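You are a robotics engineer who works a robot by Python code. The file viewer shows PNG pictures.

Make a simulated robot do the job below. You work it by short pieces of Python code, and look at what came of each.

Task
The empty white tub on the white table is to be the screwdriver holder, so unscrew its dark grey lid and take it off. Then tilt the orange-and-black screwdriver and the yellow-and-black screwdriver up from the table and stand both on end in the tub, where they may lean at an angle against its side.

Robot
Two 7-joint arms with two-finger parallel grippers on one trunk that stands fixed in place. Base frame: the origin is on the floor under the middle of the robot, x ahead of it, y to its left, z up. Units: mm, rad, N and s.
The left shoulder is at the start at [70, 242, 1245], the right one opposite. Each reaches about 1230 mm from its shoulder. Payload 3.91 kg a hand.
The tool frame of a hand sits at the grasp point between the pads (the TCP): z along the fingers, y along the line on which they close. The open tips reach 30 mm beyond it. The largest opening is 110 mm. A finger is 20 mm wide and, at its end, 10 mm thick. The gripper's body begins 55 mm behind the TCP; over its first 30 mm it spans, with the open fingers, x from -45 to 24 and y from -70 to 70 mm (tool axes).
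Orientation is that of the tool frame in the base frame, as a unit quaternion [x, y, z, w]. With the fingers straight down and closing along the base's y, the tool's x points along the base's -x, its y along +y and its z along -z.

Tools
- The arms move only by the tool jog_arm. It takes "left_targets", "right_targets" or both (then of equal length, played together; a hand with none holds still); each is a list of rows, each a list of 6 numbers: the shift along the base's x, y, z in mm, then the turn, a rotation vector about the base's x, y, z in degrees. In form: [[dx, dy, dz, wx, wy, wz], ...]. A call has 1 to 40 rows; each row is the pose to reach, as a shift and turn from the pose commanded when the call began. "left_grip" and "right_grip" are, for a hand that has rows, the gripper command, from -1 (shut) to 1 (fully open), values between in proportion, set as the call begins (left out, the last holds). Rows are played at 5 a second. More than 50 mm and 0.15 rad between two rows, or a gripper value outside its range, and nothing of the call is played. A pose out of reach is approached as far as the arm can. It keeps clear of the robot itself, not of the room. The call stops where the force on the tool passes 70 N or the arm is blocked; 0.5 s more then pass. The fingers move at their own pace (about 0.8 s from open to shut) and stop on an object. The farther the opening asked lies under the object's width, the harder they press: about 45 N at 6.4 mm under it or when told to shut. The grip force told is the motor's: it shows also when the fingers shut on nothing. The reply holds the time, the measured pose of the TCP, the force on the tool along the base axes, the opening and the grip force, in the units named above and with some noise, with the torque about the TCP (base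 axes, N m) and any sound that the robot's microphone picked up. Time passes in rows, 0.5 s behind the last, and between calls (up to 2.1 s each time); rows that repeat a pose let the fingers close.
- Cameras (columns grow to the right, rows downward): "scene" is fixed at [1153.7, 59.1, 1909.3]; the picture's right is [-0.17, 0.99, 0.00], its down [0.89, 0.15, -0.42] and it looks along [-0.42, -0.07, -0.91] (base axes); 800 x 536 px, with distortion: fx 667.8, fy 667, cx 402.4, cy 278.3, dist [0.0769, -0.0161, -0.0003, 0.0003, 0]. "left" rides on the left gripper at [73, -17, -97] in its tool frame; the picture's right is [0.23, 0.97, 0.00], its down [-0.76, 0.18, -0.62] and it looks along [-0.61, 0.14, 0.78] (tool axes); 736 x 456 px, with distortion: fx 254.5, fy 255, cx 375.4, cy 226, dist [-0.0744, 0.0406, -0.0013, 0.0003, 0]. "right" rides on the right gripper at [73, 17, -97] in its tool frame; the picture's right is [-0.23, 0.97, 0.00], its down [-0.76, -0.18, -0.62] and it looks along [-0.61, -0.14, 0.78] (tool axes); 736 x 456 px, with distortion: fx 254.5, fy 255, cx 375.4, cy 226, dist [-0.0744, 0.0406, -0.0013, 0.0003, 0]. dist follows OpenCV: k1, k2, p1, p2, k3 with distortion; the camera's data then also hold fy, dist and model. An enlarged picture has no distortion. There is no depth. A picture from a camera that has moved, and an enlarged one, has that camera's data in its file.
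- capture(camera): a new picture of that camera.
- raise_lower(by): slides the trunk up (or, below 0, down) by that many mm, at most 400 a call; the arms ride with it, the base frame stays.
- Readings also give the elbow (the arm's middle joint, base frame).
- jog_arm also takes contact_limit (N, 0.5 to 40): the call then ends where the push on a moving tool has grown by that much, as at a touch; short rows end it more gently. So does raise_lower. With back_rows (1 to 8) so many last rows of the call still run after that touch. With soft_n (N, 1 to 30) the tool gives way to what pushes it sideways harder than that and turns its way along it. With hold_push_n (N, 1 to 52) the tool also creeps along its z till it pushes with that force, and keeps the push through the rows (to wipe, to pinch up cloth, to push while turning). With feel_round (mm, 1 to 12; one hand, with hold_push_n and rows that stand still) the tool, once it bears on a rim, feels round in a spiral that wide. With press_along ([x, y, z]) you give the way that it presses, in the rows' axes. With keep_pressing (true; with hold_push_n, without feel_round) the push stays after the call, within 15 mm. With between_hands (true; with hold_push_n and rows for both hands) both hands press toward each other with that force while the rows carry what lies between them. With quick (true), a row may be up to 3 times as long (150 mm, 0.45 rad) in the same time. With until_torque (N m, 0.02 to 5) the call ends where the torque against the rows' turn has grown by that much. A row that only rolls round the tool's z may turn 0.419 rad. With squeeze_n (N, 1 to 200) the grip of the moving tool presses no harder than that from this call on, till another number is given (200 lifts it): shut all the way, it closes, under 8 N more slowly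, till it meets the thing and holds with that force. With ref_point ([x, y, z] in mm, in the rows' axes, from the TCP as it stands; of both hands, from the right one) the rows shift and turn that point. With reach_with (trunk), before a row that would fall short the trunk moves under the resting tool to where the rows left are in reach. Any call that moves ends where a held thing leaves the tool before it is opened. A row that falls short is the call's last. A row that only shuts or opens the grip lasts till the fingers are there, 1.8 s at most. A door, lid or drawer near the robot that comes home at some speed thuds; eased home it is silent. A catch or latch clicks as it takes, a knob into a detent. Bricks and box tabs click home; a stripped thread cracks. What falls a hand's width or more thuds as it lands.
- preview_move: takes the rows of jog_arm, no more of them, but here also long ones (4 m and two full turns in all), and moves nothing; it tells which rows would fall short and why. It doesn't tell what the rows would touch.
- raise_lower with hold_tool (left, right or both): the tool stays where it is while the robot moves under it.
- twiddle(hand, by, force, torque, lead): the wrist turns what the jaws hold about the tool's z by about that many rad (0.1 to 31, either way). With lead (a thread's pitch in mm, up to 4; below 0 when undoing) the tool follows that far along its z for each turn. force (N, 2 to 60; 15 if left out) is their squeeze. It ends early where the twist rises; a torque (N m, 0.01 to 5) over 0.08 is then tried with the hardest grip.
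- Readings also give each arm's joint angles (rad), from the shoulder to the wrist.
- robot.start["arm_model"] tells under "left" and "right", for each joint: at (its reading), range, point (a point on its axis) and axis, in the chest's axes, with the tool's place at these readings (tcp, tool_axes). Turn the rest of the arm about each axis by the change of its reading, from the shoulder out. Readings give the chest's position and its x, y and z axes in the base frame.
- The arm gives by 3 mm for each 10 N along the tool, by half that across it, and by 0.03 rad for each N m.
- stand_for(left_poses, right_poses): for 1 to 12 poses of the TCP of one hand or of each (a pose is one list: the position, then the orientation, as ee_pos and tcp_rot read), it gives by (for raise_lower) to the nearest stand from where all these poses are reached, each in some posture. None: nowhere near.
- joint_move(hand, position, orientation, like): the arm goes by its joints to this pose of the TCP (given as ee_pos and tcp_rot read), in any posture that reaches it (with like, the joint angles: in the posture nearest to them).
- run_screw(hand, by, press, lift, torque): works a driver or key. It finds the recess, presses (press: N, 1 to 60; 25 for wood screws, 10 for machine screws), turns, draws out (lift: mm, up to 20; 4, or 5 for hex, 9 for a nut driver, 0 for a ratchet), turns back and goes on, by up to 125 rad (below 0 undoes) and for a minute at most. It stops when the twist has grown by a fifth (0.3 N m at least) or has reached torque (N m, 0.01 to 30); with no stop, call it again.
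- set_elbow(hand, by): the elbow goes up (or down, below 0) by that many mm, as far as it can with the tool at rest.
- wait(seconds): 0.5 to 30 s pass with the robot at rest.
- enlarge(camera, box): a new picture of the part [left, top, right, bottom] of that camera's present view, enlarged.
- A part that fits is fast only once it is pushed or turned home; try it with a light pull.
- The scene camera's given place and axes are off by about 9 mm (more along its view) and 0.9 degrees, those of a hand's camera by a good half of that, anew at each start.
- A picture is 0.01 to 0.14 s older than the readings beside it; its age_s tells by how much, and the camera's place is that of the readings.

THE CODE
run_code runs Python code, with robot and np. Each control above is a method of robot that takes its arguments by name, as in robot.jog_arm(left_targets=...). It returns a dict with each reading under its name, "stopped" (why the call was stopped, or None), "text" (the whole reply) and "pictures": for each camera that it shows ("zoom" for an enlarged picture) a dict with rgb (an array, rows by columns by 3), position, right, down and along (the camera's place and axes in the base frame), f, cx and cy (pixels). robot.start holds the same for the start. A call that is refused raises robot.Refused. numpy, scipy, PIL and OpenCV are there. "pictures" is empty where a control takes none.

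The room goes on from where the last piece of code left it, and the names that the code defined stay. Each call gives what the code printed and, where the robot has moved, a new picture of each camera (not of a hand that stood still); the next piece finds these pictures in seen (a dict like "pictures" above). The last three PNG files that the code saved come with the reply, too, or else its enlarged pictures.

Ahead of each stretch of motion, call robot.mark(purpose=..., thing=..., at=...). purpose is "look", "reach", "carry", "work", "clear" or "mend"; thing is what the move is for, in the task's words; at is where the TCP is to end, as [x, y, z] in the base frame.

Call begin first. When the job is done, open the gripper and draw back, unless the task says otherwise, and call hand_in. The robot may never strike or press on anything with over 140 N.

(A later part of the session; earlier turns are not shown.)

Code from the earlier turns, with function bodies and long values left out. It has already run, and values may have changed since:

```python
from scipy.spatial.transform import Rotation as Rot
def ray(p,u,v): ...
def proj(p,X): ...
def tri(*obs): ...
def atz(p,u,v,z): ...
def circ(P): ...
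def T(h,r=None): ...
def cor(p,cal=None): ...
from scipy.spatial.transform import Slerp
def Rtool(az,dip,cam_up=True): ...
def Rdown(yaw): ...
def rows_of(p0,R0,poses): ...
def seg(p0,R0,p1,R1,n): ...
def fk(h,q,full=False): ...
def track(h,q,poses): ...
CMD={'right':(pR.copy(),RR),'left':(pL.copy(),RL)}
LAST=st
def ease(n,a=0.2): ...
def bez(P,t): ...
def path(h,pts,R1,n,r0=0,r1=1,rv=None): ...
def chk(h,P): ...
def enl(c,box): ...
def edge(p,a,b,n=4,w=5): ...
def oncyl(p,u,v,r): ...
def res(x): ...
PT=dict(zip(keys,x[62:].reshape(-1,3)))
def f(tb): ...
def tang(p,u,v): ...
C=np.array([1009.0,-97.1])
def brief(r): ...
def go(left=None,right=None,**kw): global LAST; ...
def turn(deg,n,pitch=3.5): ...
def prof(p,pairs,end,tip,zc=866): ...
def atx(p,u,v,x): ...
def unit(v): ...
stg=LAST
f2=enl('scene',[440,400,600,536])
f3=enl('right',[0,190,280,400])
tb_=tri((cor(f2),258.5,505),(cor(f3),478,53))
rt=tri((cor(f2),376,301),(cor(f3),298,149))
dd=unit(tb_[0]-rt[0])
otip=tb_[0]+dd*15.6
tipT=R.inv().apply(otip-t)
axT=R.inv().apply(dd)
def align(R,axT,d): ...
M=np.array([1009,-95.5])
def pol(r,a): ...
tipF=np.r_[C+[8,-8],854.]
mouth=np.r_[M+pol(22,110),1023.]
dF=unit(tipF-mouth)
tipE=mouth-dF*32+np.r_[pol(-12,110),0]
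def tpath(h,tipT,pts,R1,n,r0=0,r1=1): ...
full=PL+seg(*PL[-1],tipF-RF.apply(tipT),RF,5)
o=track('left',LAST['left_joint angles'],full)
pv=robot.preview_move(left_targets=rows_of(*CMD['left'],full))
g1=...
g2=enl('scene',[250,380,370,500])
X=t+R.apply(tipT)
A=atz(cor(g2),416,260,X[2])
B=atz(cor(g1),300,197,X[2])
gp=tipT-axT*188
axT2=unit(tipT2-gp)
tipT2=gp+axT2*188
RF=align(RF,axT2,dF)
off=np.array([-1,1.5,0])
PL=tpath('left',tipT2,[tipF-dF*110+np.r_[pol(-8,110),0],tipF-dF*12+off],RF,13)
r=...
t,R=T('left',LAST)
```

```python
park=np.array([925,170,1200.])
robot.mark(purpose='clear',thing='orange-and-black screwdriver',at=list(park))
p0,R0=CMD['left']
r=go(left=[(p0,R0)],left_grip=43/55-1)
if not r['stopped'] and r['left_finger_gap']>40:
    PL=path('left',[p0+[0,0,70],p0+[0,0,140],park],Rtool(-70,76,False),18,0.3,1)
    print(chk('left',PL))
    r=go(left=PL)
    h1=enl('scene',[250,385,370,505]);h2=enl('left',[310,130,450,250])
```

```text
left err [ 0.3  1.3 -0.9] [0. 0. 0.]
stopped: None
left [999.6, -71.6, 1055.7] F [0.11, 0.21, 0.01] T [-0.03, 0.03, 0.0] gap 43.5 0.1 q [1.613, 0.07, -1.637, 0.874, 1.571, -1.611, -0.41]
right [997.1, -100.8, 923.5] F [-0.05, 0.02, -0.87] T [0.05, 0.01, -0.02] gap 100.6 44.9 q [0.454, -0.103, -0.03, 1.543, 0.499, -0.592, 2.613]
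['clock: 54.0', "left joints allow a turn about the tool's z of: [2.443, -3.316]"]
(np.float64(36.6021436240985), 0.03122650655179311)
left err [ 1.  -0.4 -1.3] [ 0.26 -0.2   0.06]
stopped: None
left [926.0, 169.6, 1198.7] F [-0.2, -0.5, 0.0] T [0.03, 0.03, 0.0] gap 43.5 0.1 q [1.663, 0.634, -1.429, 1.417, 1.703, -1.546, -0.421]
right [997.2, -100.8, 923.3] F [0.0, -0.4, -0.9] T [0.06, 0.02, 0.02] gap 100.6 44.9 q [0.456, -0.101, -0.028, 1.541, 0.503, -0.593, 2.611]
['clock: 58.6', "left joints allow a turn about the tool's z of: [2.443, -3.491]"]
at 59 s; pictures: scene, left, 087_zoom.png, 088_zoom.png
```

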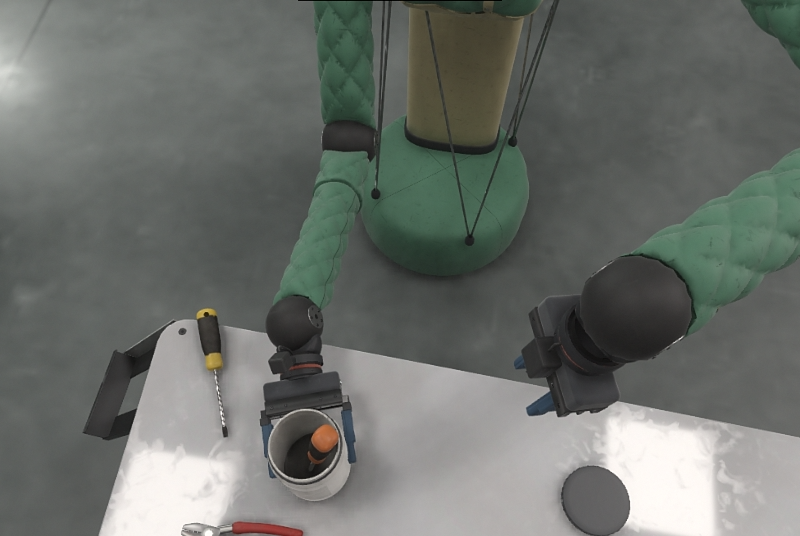

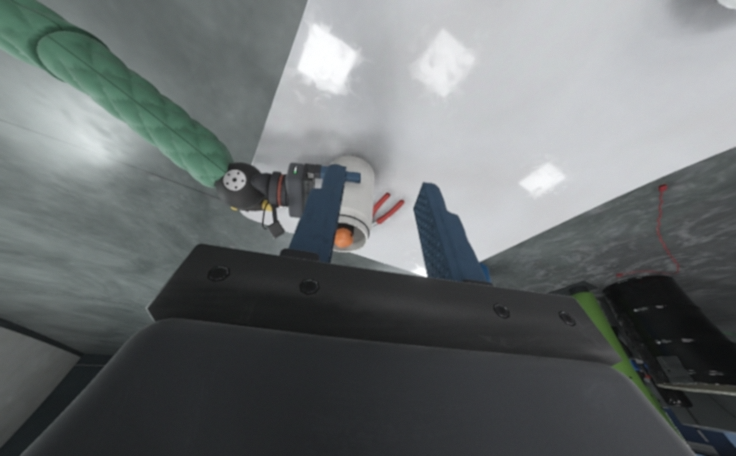

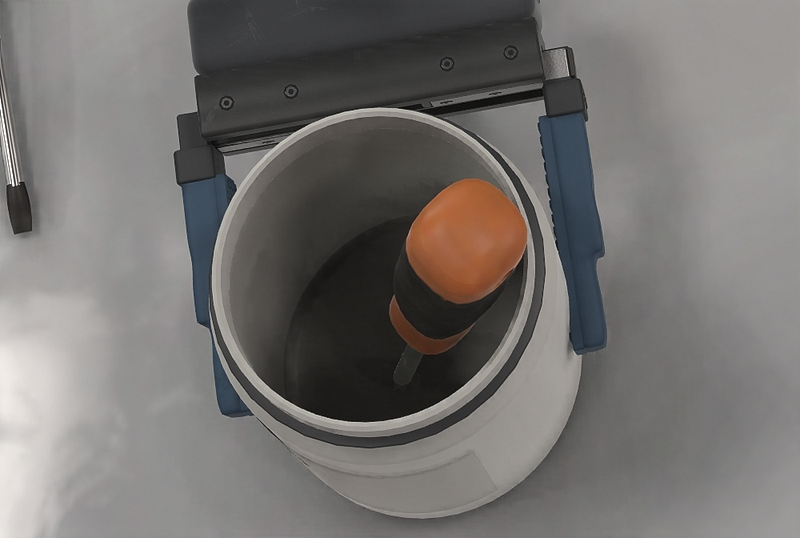

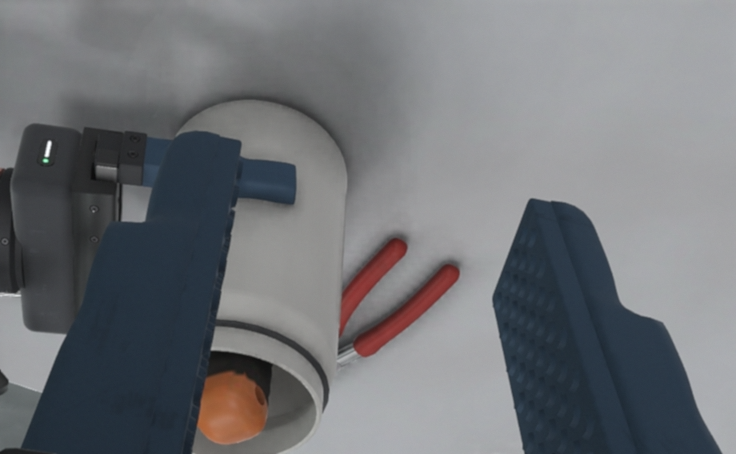

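```python
ytip=PT['ytip'].copy();yax=unit(ytip-np.array([801.9,-329.8,867.5]));YL=218.
Ry=Rtool(24.25,22,True)
fty=ytip-yax*(YL-36)+[0,0,-1.5];py=fty-Ry.apply([0,0,30]);ypre=py-Ry.apply([0,0,50])+[0,0,22];print(fty,py,ypre)
p0,R0=CMD['right'];zz=R0.apply([0,0,1])
PR=path('right',[p0-zz*130,p0-zz*200+[0,0,30],[745,-335,965],ypre],Ry,21,0.3,1)
print(chk('right',PR))
for p,R in PR[::2]:print(R0.inv().apply(p-p0),p,p+R.apply([-45,0,-55]))
pv=robot.preview_move(right_targets=rows_of(*CMD['right'],PR+[(py,Ry)]));print(pv['text'])
if pv['text']=='every row is in reach':
    robot.mark(purpose='clear',thing='white tub',at=list(map(float,p0)))
    r=go(right=[CMD['right']],left=[CMD['left']],right_grip=1,left_grip=1)
    robot.mark(purpose='reach',thing='yellow-and-black screwdriver',at=list(map(float,py)))
    if r['right_finger_gap']>109:
        r=go(right=PR)
        i1=enl('scene',[250,385,370,505]);i2=enl('scene',[140,290,300,450]);i3=enl('right',[260,0,520,260])
```

```text
[ 824.99 -319.39  864.46] [ 799.63 -330.81  875.7 ] [ 757.36 -349.85  916.43]
(np.float64(25.023109205818542), 0.024254739461458594)
[ 0.04  0.   -7.69] [ 990.57 -103.81  923.76] [ 935.4  -123.89  883.72]
[  1.1   0.3 -41.7] [ 958.92 -115.65  927.78] [ 903.75 -135.73  887.74]
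[  4.69   3.38 -90.77] [ 914.33 -135.15  935.63] [ 859.16 -155.23  895.6 ]
[   8.9    11.89 -136.04] [ 875.22 -158.45  943.77] [ 819.97 -178.6   903.88]
[  11.96   27.06 -178.16] [ 841.22 -186.97  950.49] [ 784.54 -208.45  913.41]
[  12.45   48.75 -217.24] [ 812.1  -220.65  954.38] [ 754.12 -243.44  920.19]
[   9.26   75.41 -252.36] [ 788.08 -257.76  954.26] [ 728.94 -281.81  923.04]
[   1.61  104.1  -281.61] [ 769.89 -294.91  949.2 ] [ 709.75 -320.19  921.02]
[ -10.92  130.5  -302.06] [ 758.74 -327.07  938.49] [ 697.74 -353.52  913.41]
[ -25.81  147.11 -309.67] [ 756.08 -345.7   924.33] [ 694.45 -373.14  901.97]
[ -33.69  151.45 -309.19] [ 757.36 -349.85  916.43] [ 695.5  -377.72  895.31]
every row is in reach
left err [ 1.  -0.5 -0.9] [ 0.07 -0.05  0.2 ]
right err [-1.07 -1.01  1.25] [0.03 0.19 0.05]
stopped: None
left [926.0, 169.5, 1199.1] F [0.04, 0.0, 0.08] T [-0.02, 0.01, 0.03] gap 110.2 0.1 q [1.663, 0.634, -1.429, 1.415, 1.705, -1.546, -0.421]
right [996.7, -102.2, 924.3] F [0.14, -0.08, -0.07] T [0.02, 0.02, -0.04] gap 110.1 0.0 q [0.454, -0.099, -0.026, 1.543, 0.503, -0.597, 2.611]
['clock: 60.5', "left joints allow a turn about the tool's z of: [2.443, -3.491]", "right joints allow a turn about the tool's z of: [0.175, -6.283]"]
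right err [-2.46 -1.95  0.47] [ 0.01 -0.06  0.12]
stopped: None
left [924.8, 170.2, 1198.6] F [0.2, 0.3, -0.2] T [0.01, -0.01, 0.03] gap 110.2 0.2 q [1.66, 0.634, -1.429, 1.412, 1.705, -1.545, -0.424]
right [754.9, -351.8, 916.9] F [0.3, 0.1, -0.1] T [0.0, -0.05, -0.02] gap 110.1 0.0 q [0.126, 0.18, 0.25, 2.058, 0.777, -1.162, 2.634]
['clock: 65.3', "right joints allow a turn about the tool's z of: [0.524, -6.283]"]
at 65 s; pictures: scene, right, left, 093_zoom.png, 094_zoom.png, 095_zoom.png
```

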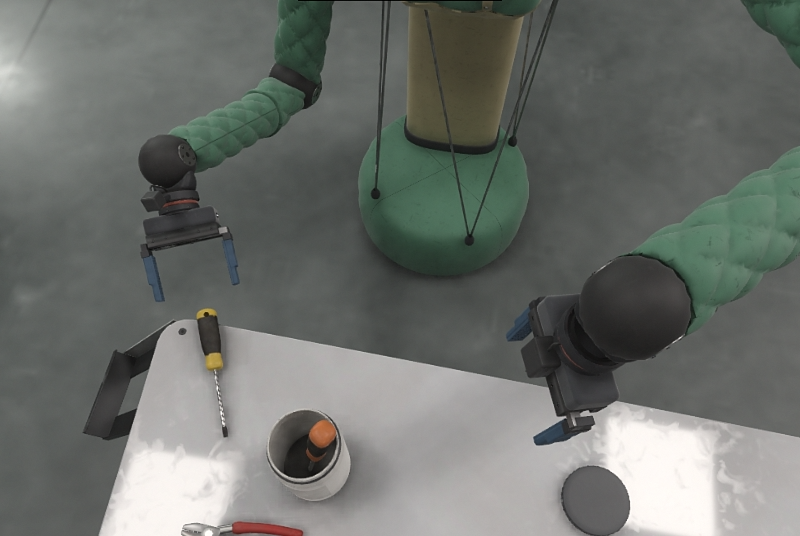

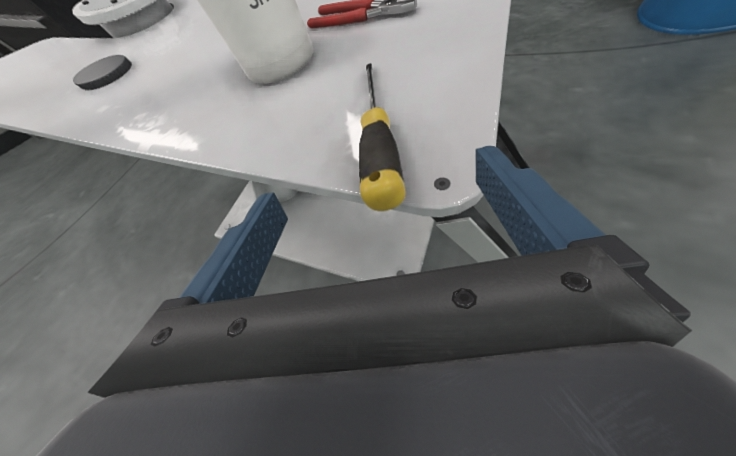

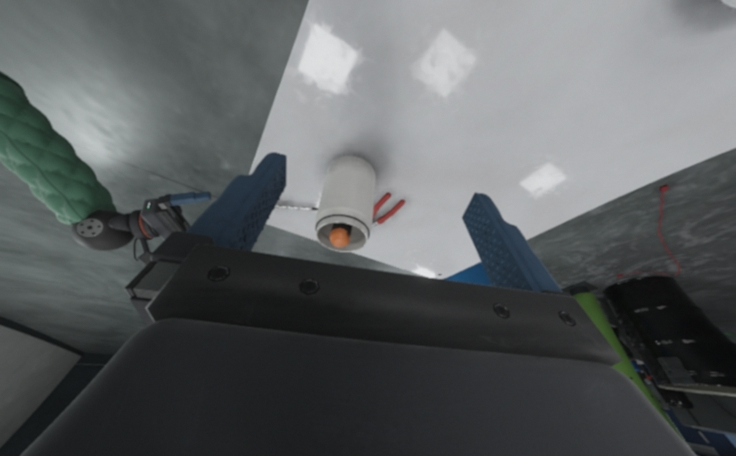

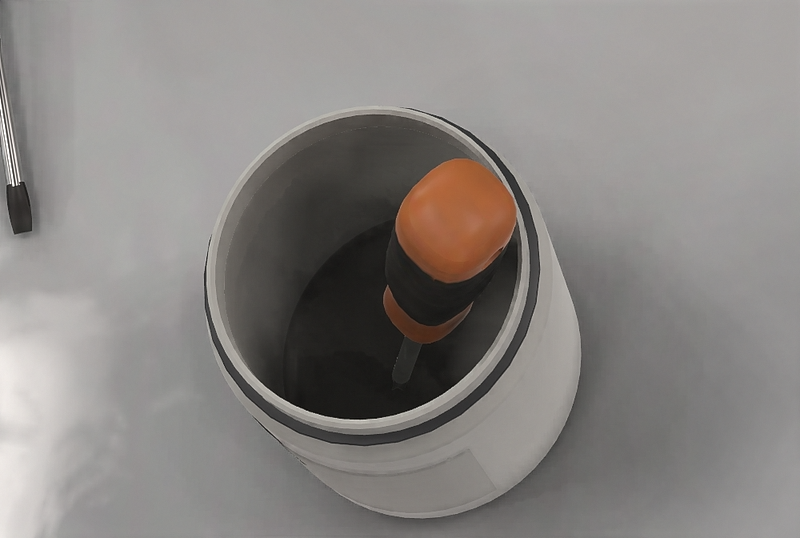

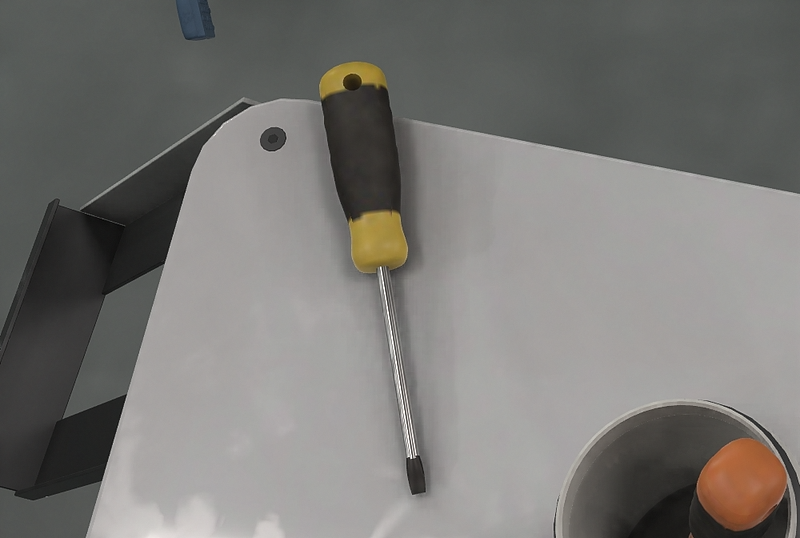

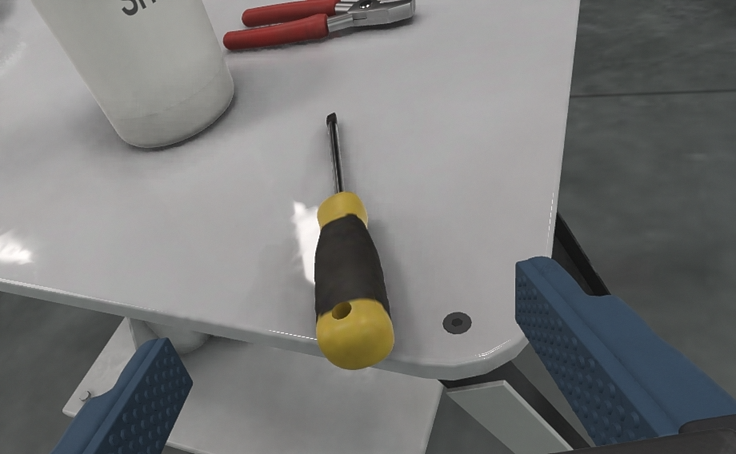

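```python
print(proj(cor(i3),[PT['ytip'],PT['yhole'],PT['bolt']]),tri((cor(i3),341.5,310.5),(cor(i2),352.5,82)))
ob=atz(cor(i1),456,221,1046);ot=atz(cor(i1),399,385,854.5);on=atz(cor(i1),428,305,960);print(ob,ot,on)
M=C.copy()
def body(tip,d,L,root):
    s=np.linspace(0,L,60);r=np.where(s<root,3.5,np.where(s<root+27,13.5,np.minimum(17.5,13.5+(s-root-27)*.2)))
    return tip-np.outer(s,d),r
OB=body(ot,unit(ot-ob),206,102)
def clear(tip,d):
    P,r=body(tip,d,218,111);return (np.linalg.norm(P[:,None]-OB[0][None],axis=2)-r[:,None]-OB[1][None]).min()
for ma in (-110,-90,-70,-50,-30):
    for to in ([-20,-5],[-25,0],[-15,-10],[-15,5],[-25,-10],[-30,5],[25,10],[25,20]):
        tp=np.r_[C+to,854.];mo=np.r_[M+pol(21.5,ma),1023.];d=unit(tp-mo)
        la=np.degrees(np.arctan2(-d[1],-d[0]))
        print(ma,to,'lean',round(np.degrees(np.arccos(-d[2])),1),'off-normal',round(la-ma),'clear',round(clear(tp,d),1),round(min(clear(tp-d*k,d) for k in range(0,200,10)),1))
```

```text
[[333.06 113.56]
 [345.31 309.76]
 [459.99 321.82]] (array([ 806.65, -323.86,  881.33]), [0.8, 0.8])
[ 995.92  -70.59 1046.  ] [1018.43 -104.89  854.5 ] [1006.94  -85.75  960.  ]
-110 [-20, -5] lean 6.7 off-normal 60 clear 1.5 1.5
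-110 [-25, 0] lean 9.0 off-normal 61 clear 0.3 0.3
-110 [-15, -10] lean 4.3 off-normal 57 clear 2.7 2.7
-110 [-15, 5] lean 8.9 off-normal 37 clear -2.2 -2.2
-110 [-25, -10] lean 6.9 off-normal 80 clear 3.5 3.5
-110 [-30, 5] lean 11.3 off-normal 62 clear -0.7 -0.7
-110 [25, 10] lean 14.7 off-normal -27 clear -4.5 -4.5
-110 [25, 20] lean 17.0 off-normal -19 clear -8.1 -8.1
-90 [-20, -5] lean 8.7 off-normal 50 clear 1.2 1.2
-90 [-25, 0] lean 11.0 off-normal 49 clear -0.3 -0.3
-90 [-15, -10] lean 6.4 off-normal 53 clear 2.8 2.8
-90 [-15, 5] lean 10.2 off-normal 30 clear -2.3 -2.3
-90 [-25, -10] lean 9.2 off-normal 65 clear 3.0 3.0
-90 [-30, 5] lean 13.3 off-normal 49 clear -1.8 -1.8
-90 [25, 10] lean 13.4 off-normal -38 clear -1.7 -1.7
-90 [25, 20] lean 16.0 off-normal -31 clear -5.0 -5.0
-70 [-20, -5] lean 10.5 off-normal 41 clear 0.1 0.1
-70 [-25, 0] lean 12.7 off-normal 38 clear -1.9 -1.9
-70 [-15, -10] lean 8.3 off-normal 45 clear 2.0 2.0
-70 [-15, 5] lean 11.3 off-normal 22 clear -3.1 -3.1
-70 [-25, -10] lean 11.4 off-normal 52 clear 1.6 1.6
-70 [-30, 5] lean 14.9 off-normal 36 clear -3.8 -3.8
-70 [25, 10] lean 11.7 off-normal -50 clear 0.4 0.4
-70 [25, 20] lean 14.6 off-normal -44 clear -2.5 -2.5
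-50 [-20, -5] lean 11.9 off-normal 31 clear -2.0 -2.0
-50 [-25, 0] lean 14.0 off-normal 27 clear -4.2 -4.2
-50 [-15, -10] lean 9.9 off-normal 37 clear 0.3 0.3
-50 [-15, 5] lean 12.0 off-normal 13 clear -4.7 -4.7
-50 [-25, -10] lean 13.1 off-normal 41 clear -0.8 -0.8
-50 [-30, 5] lean 16.1 off-normal 24 clear -6.5 -6.5
-50 [25, 10] lean 9.6 off-normal -63 clear 1.6 1.6
-50 [25, 20] lean 12.7 off-normal -57 clear -0.8 -0.8
-30 [-20, -5] lean 13.0 off-normal 22 clear -4.7 -4.7
-30 [-25, 0] lean 14.9 off-normal 16 clear -7.2 -7.2
-30 [-15, -10] lean 11.3 off-normal 29 clear -2.2 -2.2
-30 [-15, 5] lean 12.4 off-normal 5 clear -6.7 -6.7
-30 [-25, -10] lean 14.5 off-normal 29 clear -3.9 -3.9
-30 [-30, 5] lean 16.8 off-normal 12 clear -9.7 -9.7
-30 [25, 10] lean 7.3 off-normal -77 clear 2.1 2.1
-30 [25, 20] lean 10.5 off-normal -72 clear 0.2 0.2
at 65 s; pictures: none, as the robot has not moved
```

```python
ytT=Ry.inv().apply(ytip-py);yaT=Ry.inv().apply(yax)
def plan_y(ytT,yaT,az=100):
    tF=np.r_[C+[-22,-9],855.];mF=np.r_[M+pol(22,-80),1023.];dF=unit(tF-mF)
    Rv=align(Rtool(az,108,True),yaT,np.array([0,0,-1.]))
    RF=align(Rv,yaT,dF);dE=unit(np.r_[-pol(.17,-85),-1]);RE=align(Rv,yaT,dE)
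    tE=np.r_[M+pol(21,-88),1023.]-dE*34
    return tF,mF,dF,RF,tE,dE,RE
tF,mF,dF,RF,tE,dE,RE=plan_y(ytT,yaT)
keep=CMD['right'];CMD['right']=(py,Ry)
PR=tpath('right',ytT,[[980,-250,950],[985,-250,1120],tE],RE,28,0.02,.85);print(chk('right',PR));CMD['right']=keep
full=[(py,Ry)]+PR+seg(*PR[-1],tF-RF.apply(ytT),RF,6)
o=track('right',LAST['right_joint angles'],full)
for e,(p,R) in list(zip(o,full))[::2]:print(e[0],round(e[1],3),e[2],p,p+R.apply(ytT))
pv=robot.preview_move(right_targets=rows_of(*CMD['right'],full));print(pv['text'])
print(LAST['right_elbow'])
```

```text
(np.float64(28.290256483103597), 0.09054490782721866)
[ 0.17  0.15  0.2   1.91  0.74 -1.07  2.57] 0.0 [ 196.51 -328.63  724.92] [ 799.63 -330.81  875.7 ] [ 990.61 -244.72  854.96]
[ 0.18  0.16  0.2   1.92  0.74 -1.1   2.58] 0.0 [ 202.05 -334.89  727.36] [ 799.77 -332.85  885.79] [ 989.77 -245.14  862.94]
[ 0.24  0.23  0.17  1.92  0.76 -1.22  2.58] 0.0 [ 232.41 -374.96  744.94] [ 806.73 -344.9   919.98] [ 988.25 -245.88  880.52]
[ 0.35  0.33  0.12  1.9   0.81 -1.39  2.57] 0.0 [ 281.44 -424.68  780.05] [ 819.81 -357.72  971.02] [ 986.63 -246.36  907.13]
[ 0.49  0.41  0.05  1.85  0.85 -1.55  2.53] 0.0 [ 335.35 -462.66  826.34] [ 836.62 -364.82 1024.44] [ 985.65 -245.81  935.35]
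[ 0.64  0.47 -0.03  1.78  0.89 -1.7   2.48] 0.0 [ 389.31 -485.37  879.91] [ 856.33 -365.16 1077.17] [ 985.37 -243.77  963.48]
[ 0.8   0.49 -0.13  1.69  0.91 -1.83  2.41] 0.0 [ 440.14 -492.95  937.49] [ 878.32 -358.25 1127.33] [ 985.81 -239.83  990.45]
[ 0.96  0.48 -0.24  1.58  0.91 -1.95  2.32] 0.0 [ 485.5  -487.22  996.4 ] [ 901.88 -343.75 1173.07] [ 986.98 -233.56 1015.18]
[ 1.12  0.49 -0.41  1.45  0.95 -2.01  2.24] 0.0 [ 520.03 -485.84 1064.34] [ 926.3  -321.53 1212.65] [ 988.9  -224.55 1036.61]
[ 1.3   0.51 -0.66  1.31  1.05 -2.01  2.17] 0.0 [ 544.41 -486.12 1145.  ] [ 950.87 -291.57 1244.38] [ 991.58 -212.36 1053.64]
[ 1.47  0.47 -0.9   1.17  1.13 -2.01  2.08] 0.0 [ 566.19 -460.3  1216.84] [ 974.88 -254.06 1266.71] [ 995.05 -196.58 1065.21]
[ 1.6   0.38 -1.1   1.01  1.18 -2.01  1.95] 0.0 [ 584.73 -411.59 1274.58] [ 997.68 -209.26 1278.22] [ 999.31 -176.79 1070.24]
[ 1.62  0.32 -1.14  0.96  1.18 -2.    1.93] 0.0 [ 592.46 -383.61 1284.03] [1005.93 -180.5  1276.53] [1004.25 -153.18 1067.81]
[ 1.61  0.3  -1.14  0.94  1.17 -1.99  1.94] 0.0 [ 596.41 -368.39 1282.83] [1009.88 -161.19 1269.94] [1008.2  -133.87 1061.22]
[ 1.61  0.28 -1.15  0.93  1.17 -1.99  1.94] 0.0 [ 598.31 -360.53 1281.49] [1011.91 -151.08 1265.24] [1010.23 -123.76 1056.52]
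[ 1.55  0.27 -1.18  0.92  1.15 -1.97  1.95] 0.0 [ 601.29 -352.37 1248.68] [1013.78 -138.67 1197.87] [1002.46 -117.84  988.7 ]
[ 1.5   0.24 -1.21  0.9   1.14 -1.95  1.95] 0.0 [ 603.32 -338.32 1218.03] [1015.65 -126.26 1130.51] [ 994.7  -111.96  921.53]
[ 1.44  0.2  -1.25  0.84  1.12 -1.92  1.93] 0.0 [ 604.42 -317.45 1189.48] [1017.52 -113.85 1063.14] [ 987.  -106.1  855. ]
every row is in reach
[171.7, -350.5, 723.6]
at 65 s; pictures: scene
```

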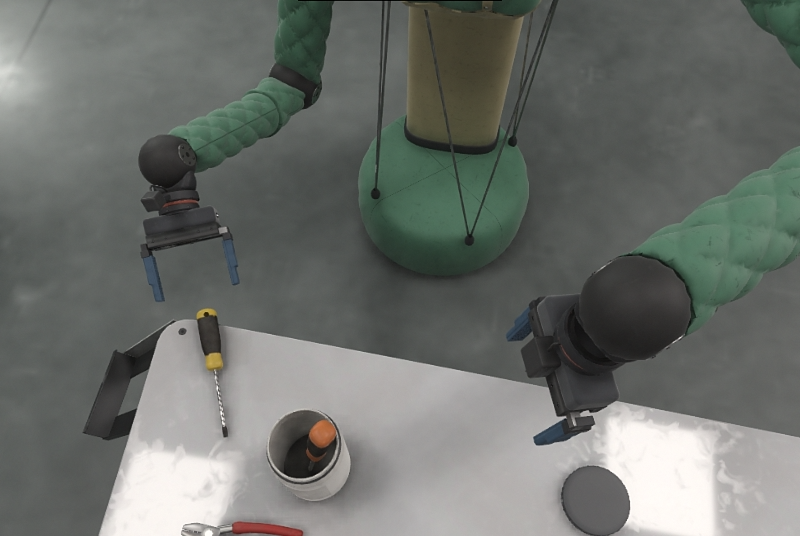

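```python
pyc=py+[1.5,1.5,-.3]
robot.mark(purpose='reach',thing='yellow-and-black screwdriver',at=list(map(float,py)))
r=go(right=path('right',[pyc-Ry.apply([0,0,25])+[0,0,8],pyc],Ry,7),right_grip=0.15)
t,R=T('right',LAST);e=R.inv().apply(fty-t);print(e)
j0=enl('scene',[140,290,300,450])
same=np.abs(j0['rgb'][230:500,330:450].astype(float)-i2['rgb'][230:500,330:450]).mean();print('diff',same)
if not r['stopped'] and abs(e[1])<2.5 and abs(e[0])<3 and same<8:
    r=go(right=[CMD['right']],right_grip=-1)
    stg=LAST
j1=enl('scene',[140,290,300,450]);j2=enl('right',[260,0,520,260])
```

```text
right err [-2.63 -1.49  1.6 ] [-0.02  0.09  0.11]
stopped: None
left [924.8, 170.5, 1198.6] F [-0.2, -0.1, 0.3] T [0.01, 0.01, 0.0] gap 110.2 0.1 q [1.66, 0.634, -1.429, 1.414, 1.705, -1.545, -0.424]
right [798.5, -330.8, 877.0] F [0.0, -1.0, 0.2] T [0.01, -0.02, -0.02] gap 63.0 0.0 q [0.162, 0.145, 0.206, 1.937, 0.747, -1.086, 2.576]
['clock: 67.8', "right joints allow a turn about the tool's z of: [0.698, -6.283]"]
[-0.77  0.54 31.44]
diff 0.9689814814814814
right err [-2.43 -1.19  1.4 ] [0.01 0.1  0.27]
stopped: None
left [924.7, 170.5, 1198.6] F [0.06, -0.11, -0.07] T [-0.02, 0.01, 0.0] gap 110.2 0.1 q [1.66, 0.634, -1.429, 1.414, 1.705, -1.545, -0.424]
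right [798.7, -330.5, 876.8] F [-0.08, 0.23, 0.08] T [0.02, 0.01, 0.06] gap 32.5 45.3 q [0.162, 0.145, 0.204, 1.937, 0.747, -1.087, 2.576]
['clock: 68.7', "right joints allow a turn about the tool's z of: [0.698, -6.283]"]
at 69 s; pictures: scene, right, 100_zoom.png, 102_zoom.png, 103_zoom.png
```

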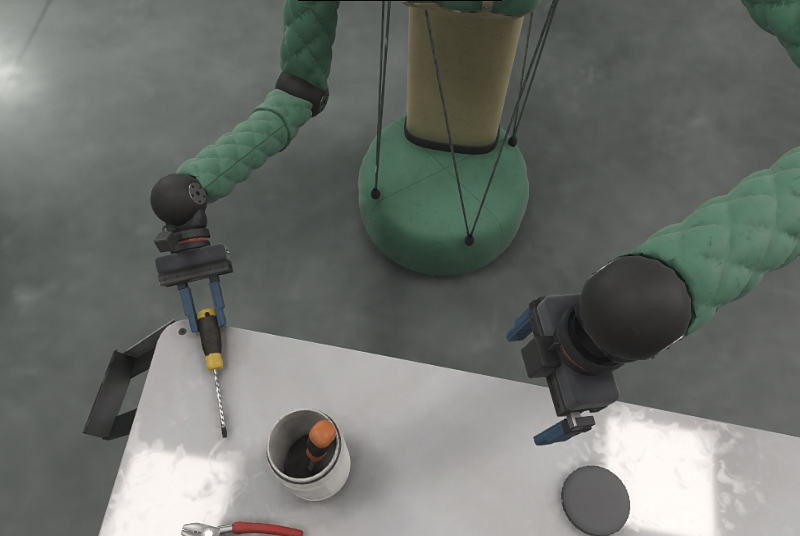

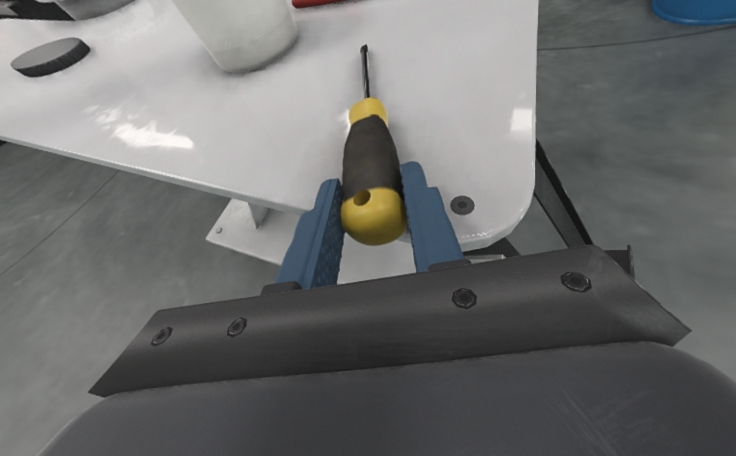

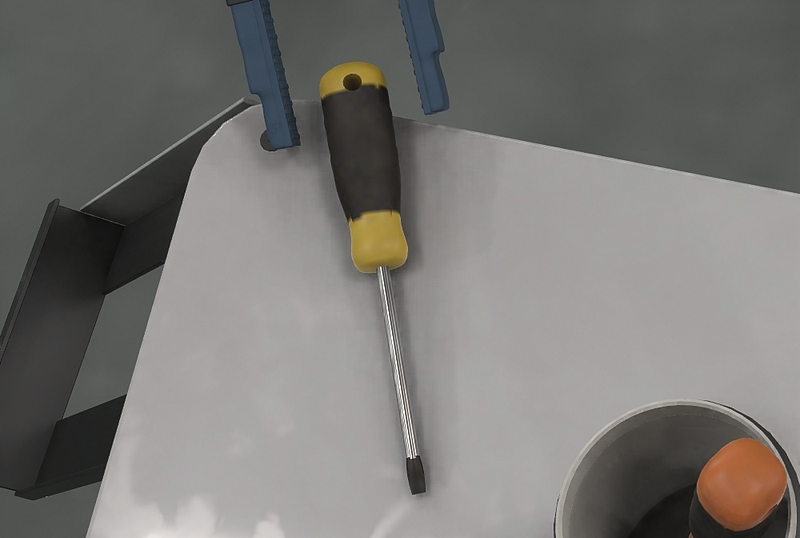

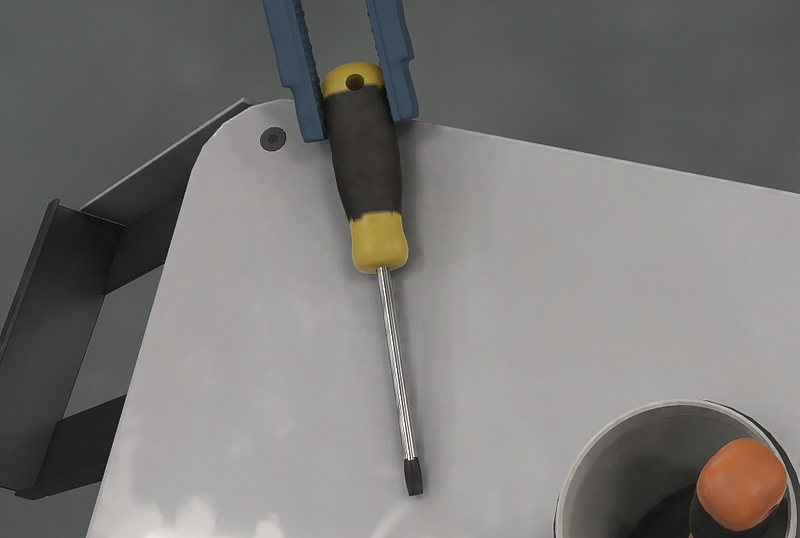

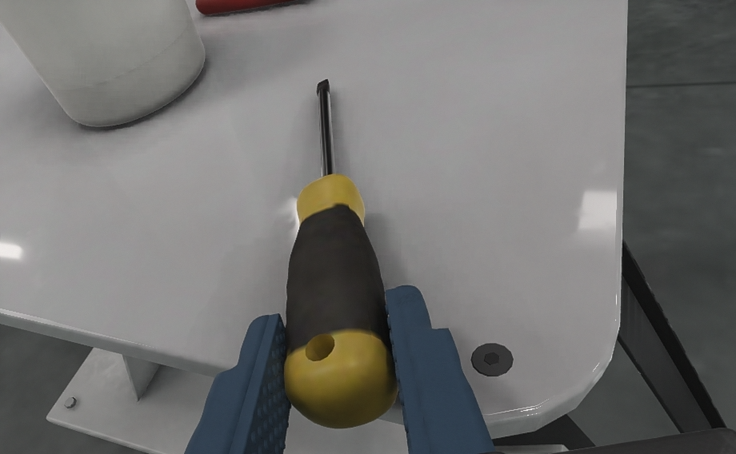

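```python
yt=ytip+(atz(cor(j1),416,494.5,855)-atz(cor(j1),419,493,855))
t,R=T('right',stg);ytT=R.inv().apply(yt-t);yaT=R.inv().apply(unit(yt-np.array([801.9,-328.6,867.5])));print(ytT,yaT,proj(cor(j2),yt))
tF,mF,dF,RF,tE,dE,RE=plan_y(ytT,yaT)
PR=tpath('right',ytT,[[980,-250,950],[985,-250,1120],tE],RE,30,0.02,.85);print(chk('right',PR))
pv=robot.preview_move(right_targets=rows_of(*CMD['right'],PR+seg(*PR[-1],tF-RF.apply(ytT),RF,6)));print(pv['text'])
if pv['text']=='every row is in reach':
    robot.mark(purpose='carry',thing='yellow-and-black screwdriver',at=list(map(float,tF-RF.apply(ytT))))
    r=go(right=PR)
    k1=enl('right',[260,0,520,260]);k2=enl('left',[290,170,400,270]);k3=enl('scene',[250,385,370,505])
```

```text
[ 58.93   3.07 203.29] [0.32 0.02 0.95] [[324.49  79.43]]
(np.float64(26.493533750809068), 0.08504482019684022)
every row is in reach
right err [-1.81 -2.2   0.56] [-0.1  -0.01 -0.41]
stopped: None
left [924.8, 172.6, 1198.5] F [0.2, -0.7, -0.2] T [-0.01, 0.04, 0.01] gap 110.2 0.0 q [1.67, 0.641, -1.438, 1.426, 1.712, -1.539, -0.417]
right [1010.4, -152.4, 1267.1] F [0.2, 0.5, -1.8] T [0.02, 0.02, 0.02] gap 32.5 44.6 q [1.737, 0.342, -1.412, 0.99, 1.429, -1.895, 2.018]
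['clock: 75.8', "right joints allow a turn about the tool's z of: [1.047, -4.887]"]
at 76 s; pictures: scene, right, 107_zoom.png, 108_zoom.png, 109_zoom.png
```

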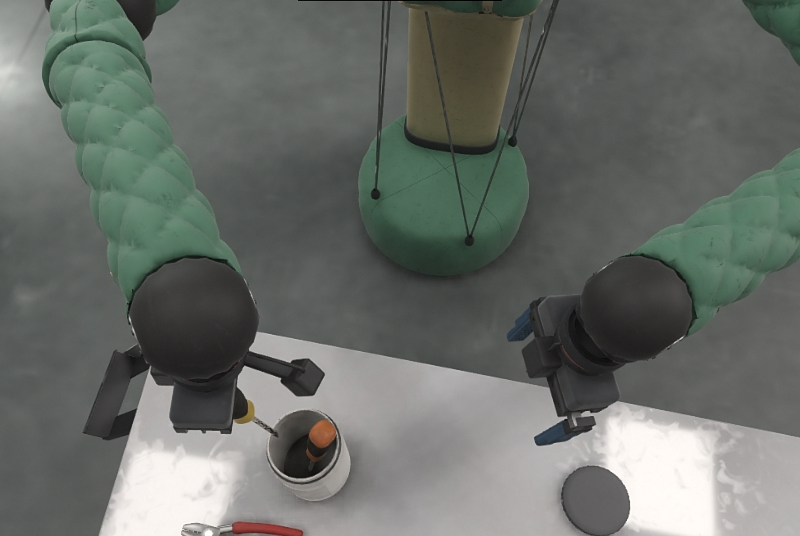

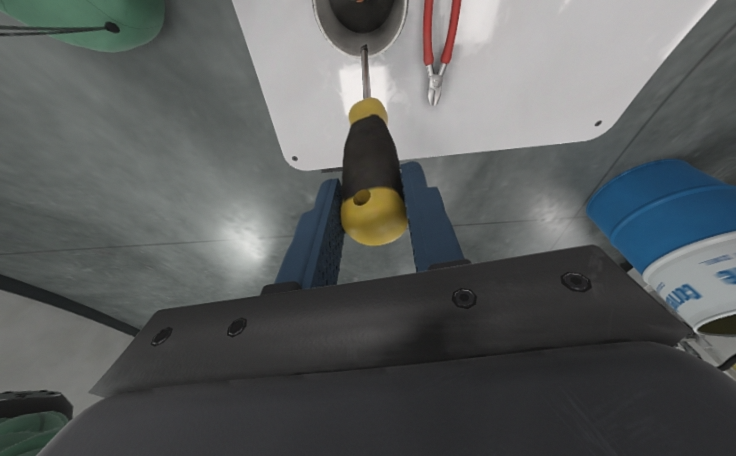

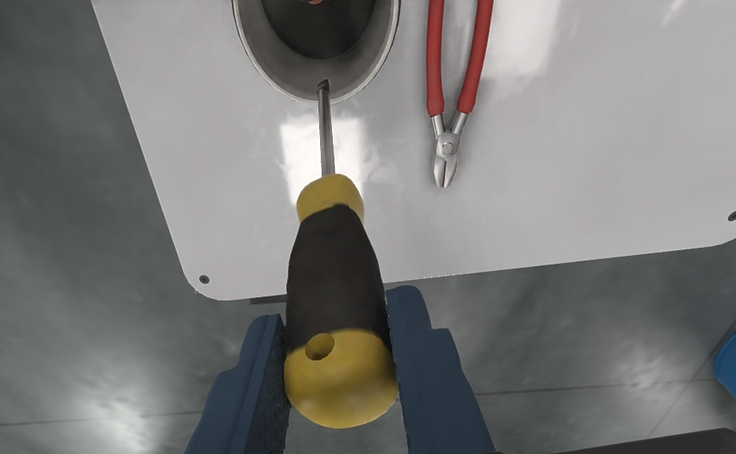

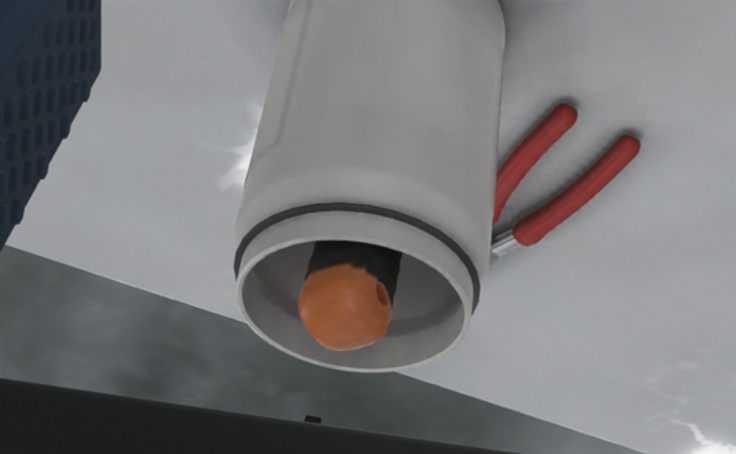

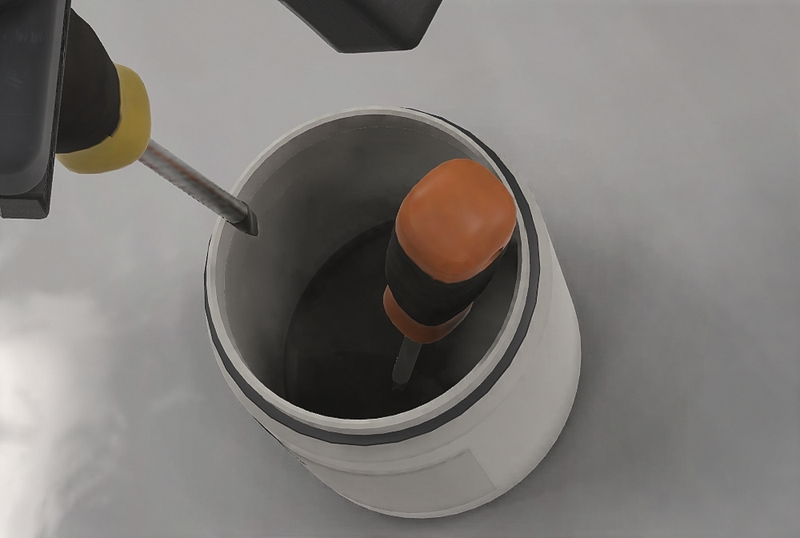

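```python
t,R=T('right',LAST);X=t+R.apply(ytT);print(X,tri((cor(k3),253,227),(cor(k2),313,416),(cor(k1),324,81)))
inn=[(223,265),(248,185),(305,131),(375,114),(440,128),(520,270),(497,345),(440,402),(370,419),(300,403),(245,348)]
print(circ(np.array([atz(cor(k3),u,v,1023) for u,v in inn])))
print(circ(np.array([atz(cor(k2),u,v,1023) for u,v in [(241,290),(270,252),(335,240),(420,263),(464,315),(430,357),(370,368),(290,348)]])))
print('orange butt',tri((cor(k3),456,221),(cor(k2),345,306)))
def descent(n,stop=12):
    out=[]
    LF=np.linalg.norm(tF-mF);mE=np.r_[M+pol(21,-88),1023.]
    for t in ease(n):
        s=-34+(LF-stop+34)*t;w=np.clip(t/.9,0,1)
        R=Slerp([0,1],Rot.concatenate([RE,RF]))(w);d=R.apply(yaT);tip=mE+(mF-mE)*w+d*s
        out.append((tip-R.apply(ytT),R))
    return out
for p,R in descent(14):
    tip=p+R.apply(ytT);d=R.apply(yaT);P,rr=body(tip,d,218,111)
    rim=(np.hypot(np.linalg.norm(P[:,:2]-M,axis=1)-43,P[:,2]-1023)-rr).min()
    print(tip,round(clear(tip,d),1),round(rim,1))
```

```text
[1008.62 -126.31 1057.04] (array([1008.89, -124.21, 1057.96]), [0.7, 1.5, 1.2])
(array([1007.69,  -95.06]), np.float64(87.39781793332573), np.float64(0.6096060291440263))
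(array([1006.43,  -96.97]), np.float64(87.00783776837893), np.float64(0.6560022856166466))
orange butt (array([ 994.33,  -71.69, 1041.11]), [0.8, 0.8])
[1010.37 -122.83 1051.35] 33.2 29.7
[1010.51 -120.97 1040.54] 29.3 22.4
[1010.38 -118.48 1024.75] 23.8 18.1
[1009.84 -116.27 1008.94] 18.4 18.1
[1008.9  -114.32  993.11] 15.4 18.0
[1007.55 -112.66  977.28] 12.5 17.9
[1005.8  -111.27  961.45] 8.1 17.9
[1003.64 -110.15  945.65] 7.8 17.7
[1001.08 -109.31  929.88] 8.5 14.1
[ 998.12 -108.74  914.15] 9.2 7.7
[ 994.76 -108.45  898.47] 9.9 7.5
[ 991.28 -108.2   882.82] 7.7 5.7
[ 989.61 -107.38  872.01] 6.7 3.7
[ 988.82 -106.99  866.83] 5.6 3.5
at 76 s; pictures: none, as the robot has not moved
```

```python
PR=[(p+np.array([0,2.2,0])*min(1,(i+1)/4),R) for i,(p,R) in enumerate(descent(16))]
r=go(right=PR)
if not r['stopped'] and np.linalg.norm(np.array(r['right_force'])-[0,0,-1.3])<2.5:
    p0,R0=CMD['right']
    r=go(right=[(p0+dF*d,R0) for d in (3,5.5,7.5,9,10,11,12,13,14,15,16,17,18)],contact_limit=2.5)
t,R=T('right',LAST);print('tip',t+R.apply(ytT),'fingertip corners',[t+R.apply([sx*10,sy*26,30.5]) for sx in(-1,1) for sy in(-1,1)])
m1=enl('right',[240,0,540,270]);m2=enl('left',[290,170,400,270])
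```

```text
right err [-2.2  -0.86  2.27] [-0.35 -0.07 -0.39]
stopped: None
left [924.8, 172.5, 1198.6] F [-0.6, -0.4, 1.1] T [0.04, -0.01, -0.03] gap 110.2 0.0 q [1.67, 0.641, -1.438, 1.428, 1.71, -1.539, -0.417]
right [1017.6, -112.4, 1078.4] F [0.5, 0.0, -0.9] T [0.01, -0.02, -0.01] gap 32.5 44.9 q [1.573, 0.25, -1.499, 0.904, 1.379, -1.855, 2.005]
['clock: 79.3', "right joints allow a turn about the tool's z of: [1.047, -4.887]"]
right err [-0.48 -1.    4.22] [-0.28  0.02 -0.41]
stopped: stopped in row 12 (right hand): the force on the tool changed by as much as was asked; the commanded pose now lies on the row's line, as far along as the tool got
left [924.9, 172.6, 1198.4] F [0.0, -0.5, 0.5] T [-0.02, -0.04, 0.03] gap 110.2 0.1 q [1.662, 0.641, -1.431, 1.428, 1.705, -1.543, -0.415]
right [1016.6, -111.2, 1062.6] F [0.0, 0.1, -0.9] T [-0.01, -0.01, 0.01] gap 32.5 45.3 q [1.557, 0.253, -1.511, 0.913, 1.381, -1.836, 2.016]
['clock: 82.2', "right joints allow a turn about the tool's z of: [1.047, -4.887]", "stopped in row 12 (right hand): the force on the tool changed by as much as was asked; the commanded pose now lies on the row's line, as far along as the tool got"]
tip [ 985.59 -105.25  853.28] fingertip corners [array([ 990.05, -132.82, 1039.49]), array([1040.64, -123.87, 1031.49]), array([ 985.97, -113.76, 1035.01]), array([1036.56, -104.81, 1027.01])]
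at 82 s; pictures: scene, right, 113_zoom.png, 114_zoom.png
```

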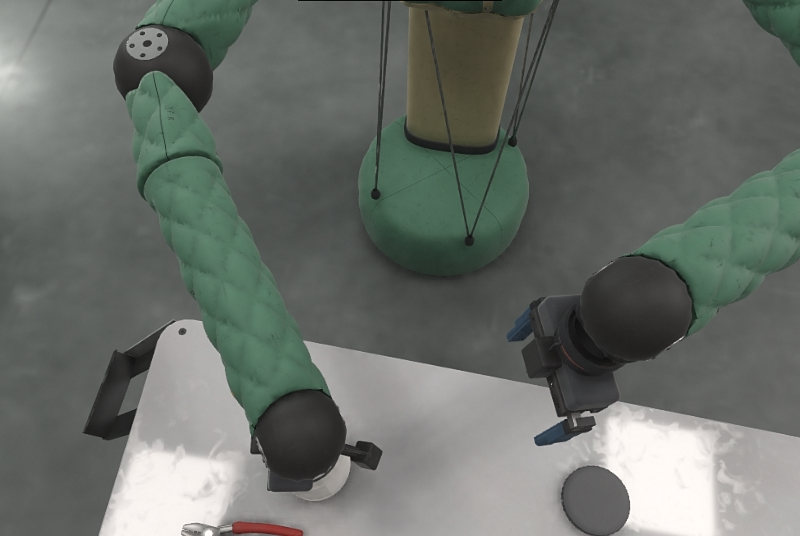

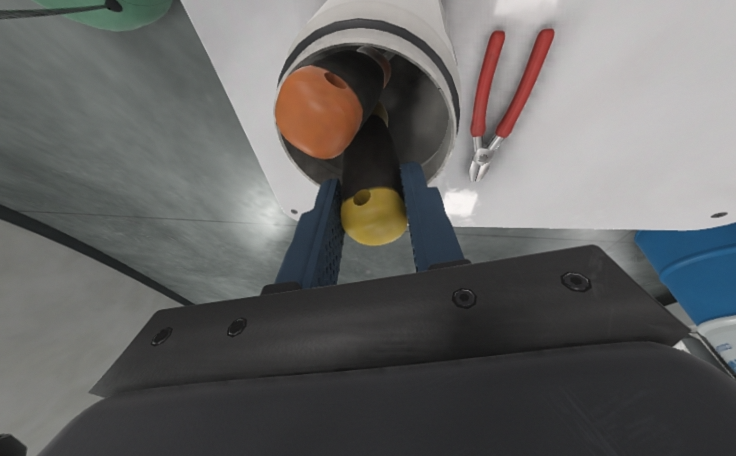

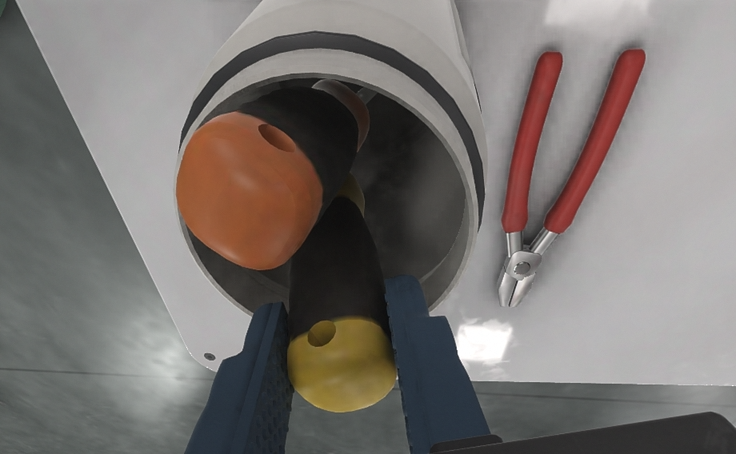

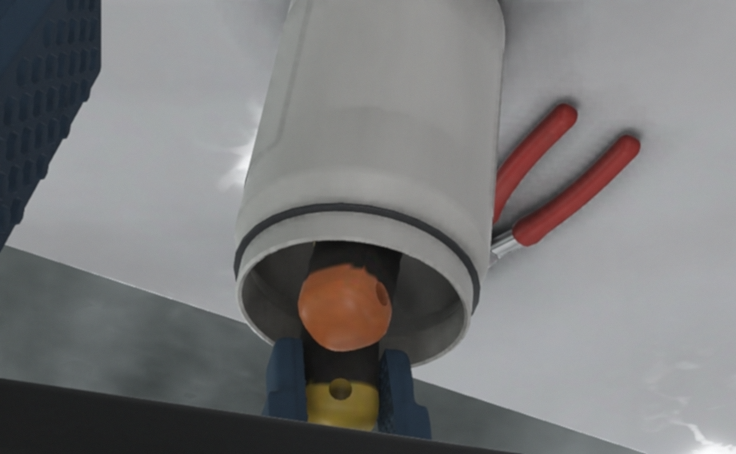

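```python
parkR=np.array([900,-290,1210.])
robot.mark(purpose='clear',thing='yellow-and-black screwdriver',at=list(parkR))
r=go(right=[CMD['right']],right_grip=54/55-1)
m3=enl('right',[240,0,540,270])
```

```text
right err [-0.9 -0.2  0.8] [-0.15 -0.16  0.12]
stopped: None
left [924.7, 172.6, 1198.7] F [-0.07, -0.12, -0.22] T [0.03, -0.01, -0.01] gap 110.2 0.0 q [1.662, 0.641, -1.431, 1.428, 1.703, -1.543, -0.415]
right [1015.7, -111.4, 1063.4] F [0.16, -0.41, -0.21] T [0.0, 0.0, 0.0] gap 54.5 0.1 q [1.559, 0.253, -1.511, 0.913, 1.381, -1.836, 2.014]
['clock: 82.7', "right joints allow a turn about the tool's z of: [1.047, -4.887]"]
at 83 s; pictures: scene, right, 117_zoom.png
```

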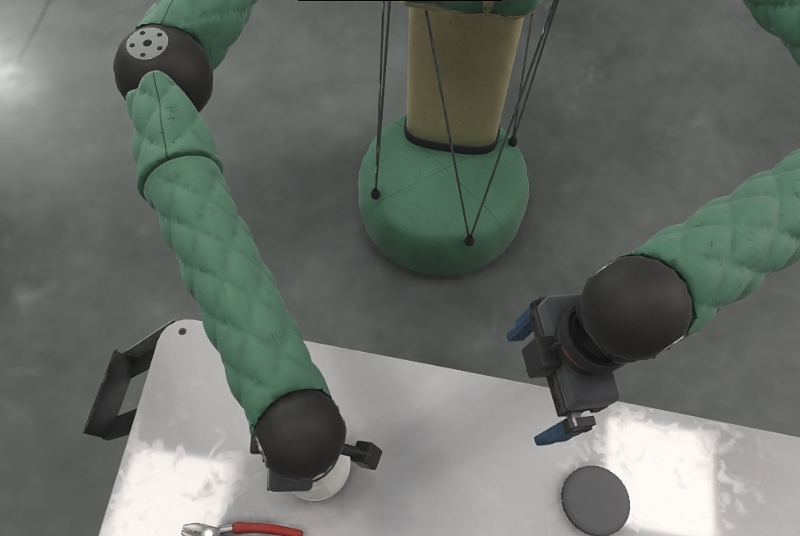

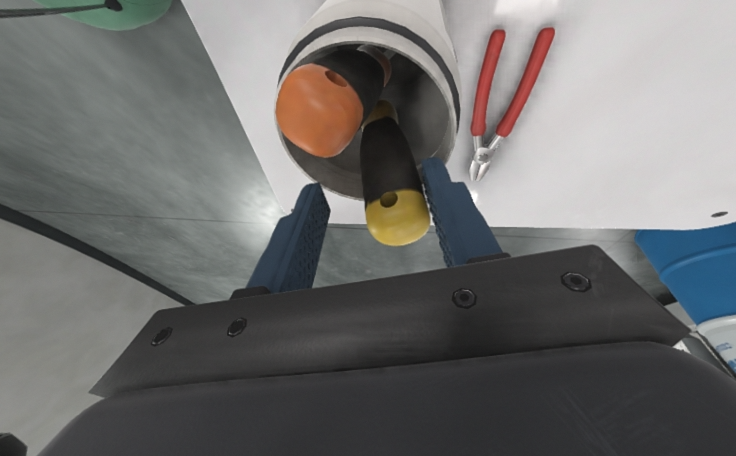

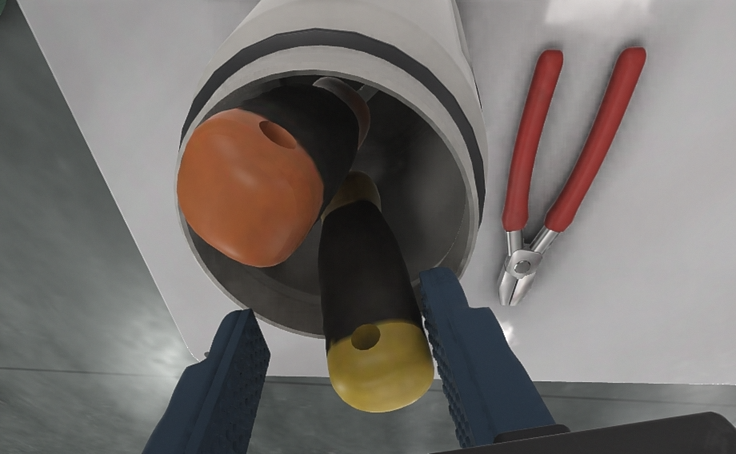

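```python
p0,R0=CMD['right']
r=go(right=path('right',[p0+[10,-2,20],p0+[17,-7,62]],R0,8))
if not r['stopped']:
    p0,R0=CMD['right']
    r=go(right=path('right',[p0+[-10,-25,60],parkR],Rtool(75,98,True),12),right_grip=1)
n1=enl('scene',[240,380,380,515]);n2=enl('left',[280,140,420,270]);n3=enl('scene',[120,400,660,536])
```

```text
right err [ 0.  -0.1  0.6] [-0.16 -0.    0.1 ]
stopped: None
left [924.8, 172.7, 1198.5] F [0.4, 0.0, 0.7] T [-0.03, 0.0, 0.01] gap 110.2 0.1 q [1.662, 0.641, -1.431, 1.428, 1.703, -1.543, -0.415]
right [1033.6, -118.3, 1125.2] F [-0.1, 0.9, -0.7] T [0.0, 0.01, -0.01] gap 54.5 0.0 q [1.613, 0.216, -1.482, 0.817, 1.372, -1.89, 1.944]
['clock: 84.7', "right joints allow a turn about the tool's z of: [1.047, -4.887]"]
right err [-1.  -0.1 -0.6] [0.09 0.19 0.4 ]
stopped: None
left [924.3, 169.5, 1198.4] F [0.1, -0.3, 0.1] T [-0.01, 0.0, 0.01] gap 110.2 0.2 q [1.66, 0.641, -1.429, 1.426, 1.703, -1.543, -0.419]
right [899.0, -290.1, 1209.4] F [0.2, 0.5, -0.3] T [0.01, 0.02, 0.01] gap 109.9 0.1 q [1.737, 0.703, -1.524, 1.424, 1.592, -1.85, 2.539]
['clock: 88.2', "right joints allow a turn about the tool's z of: [0.349, -5.411]"]
at 88 s; pictures: scene, right, 121_zoom.png, 122_zoom.png, 123_zoom.png
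```

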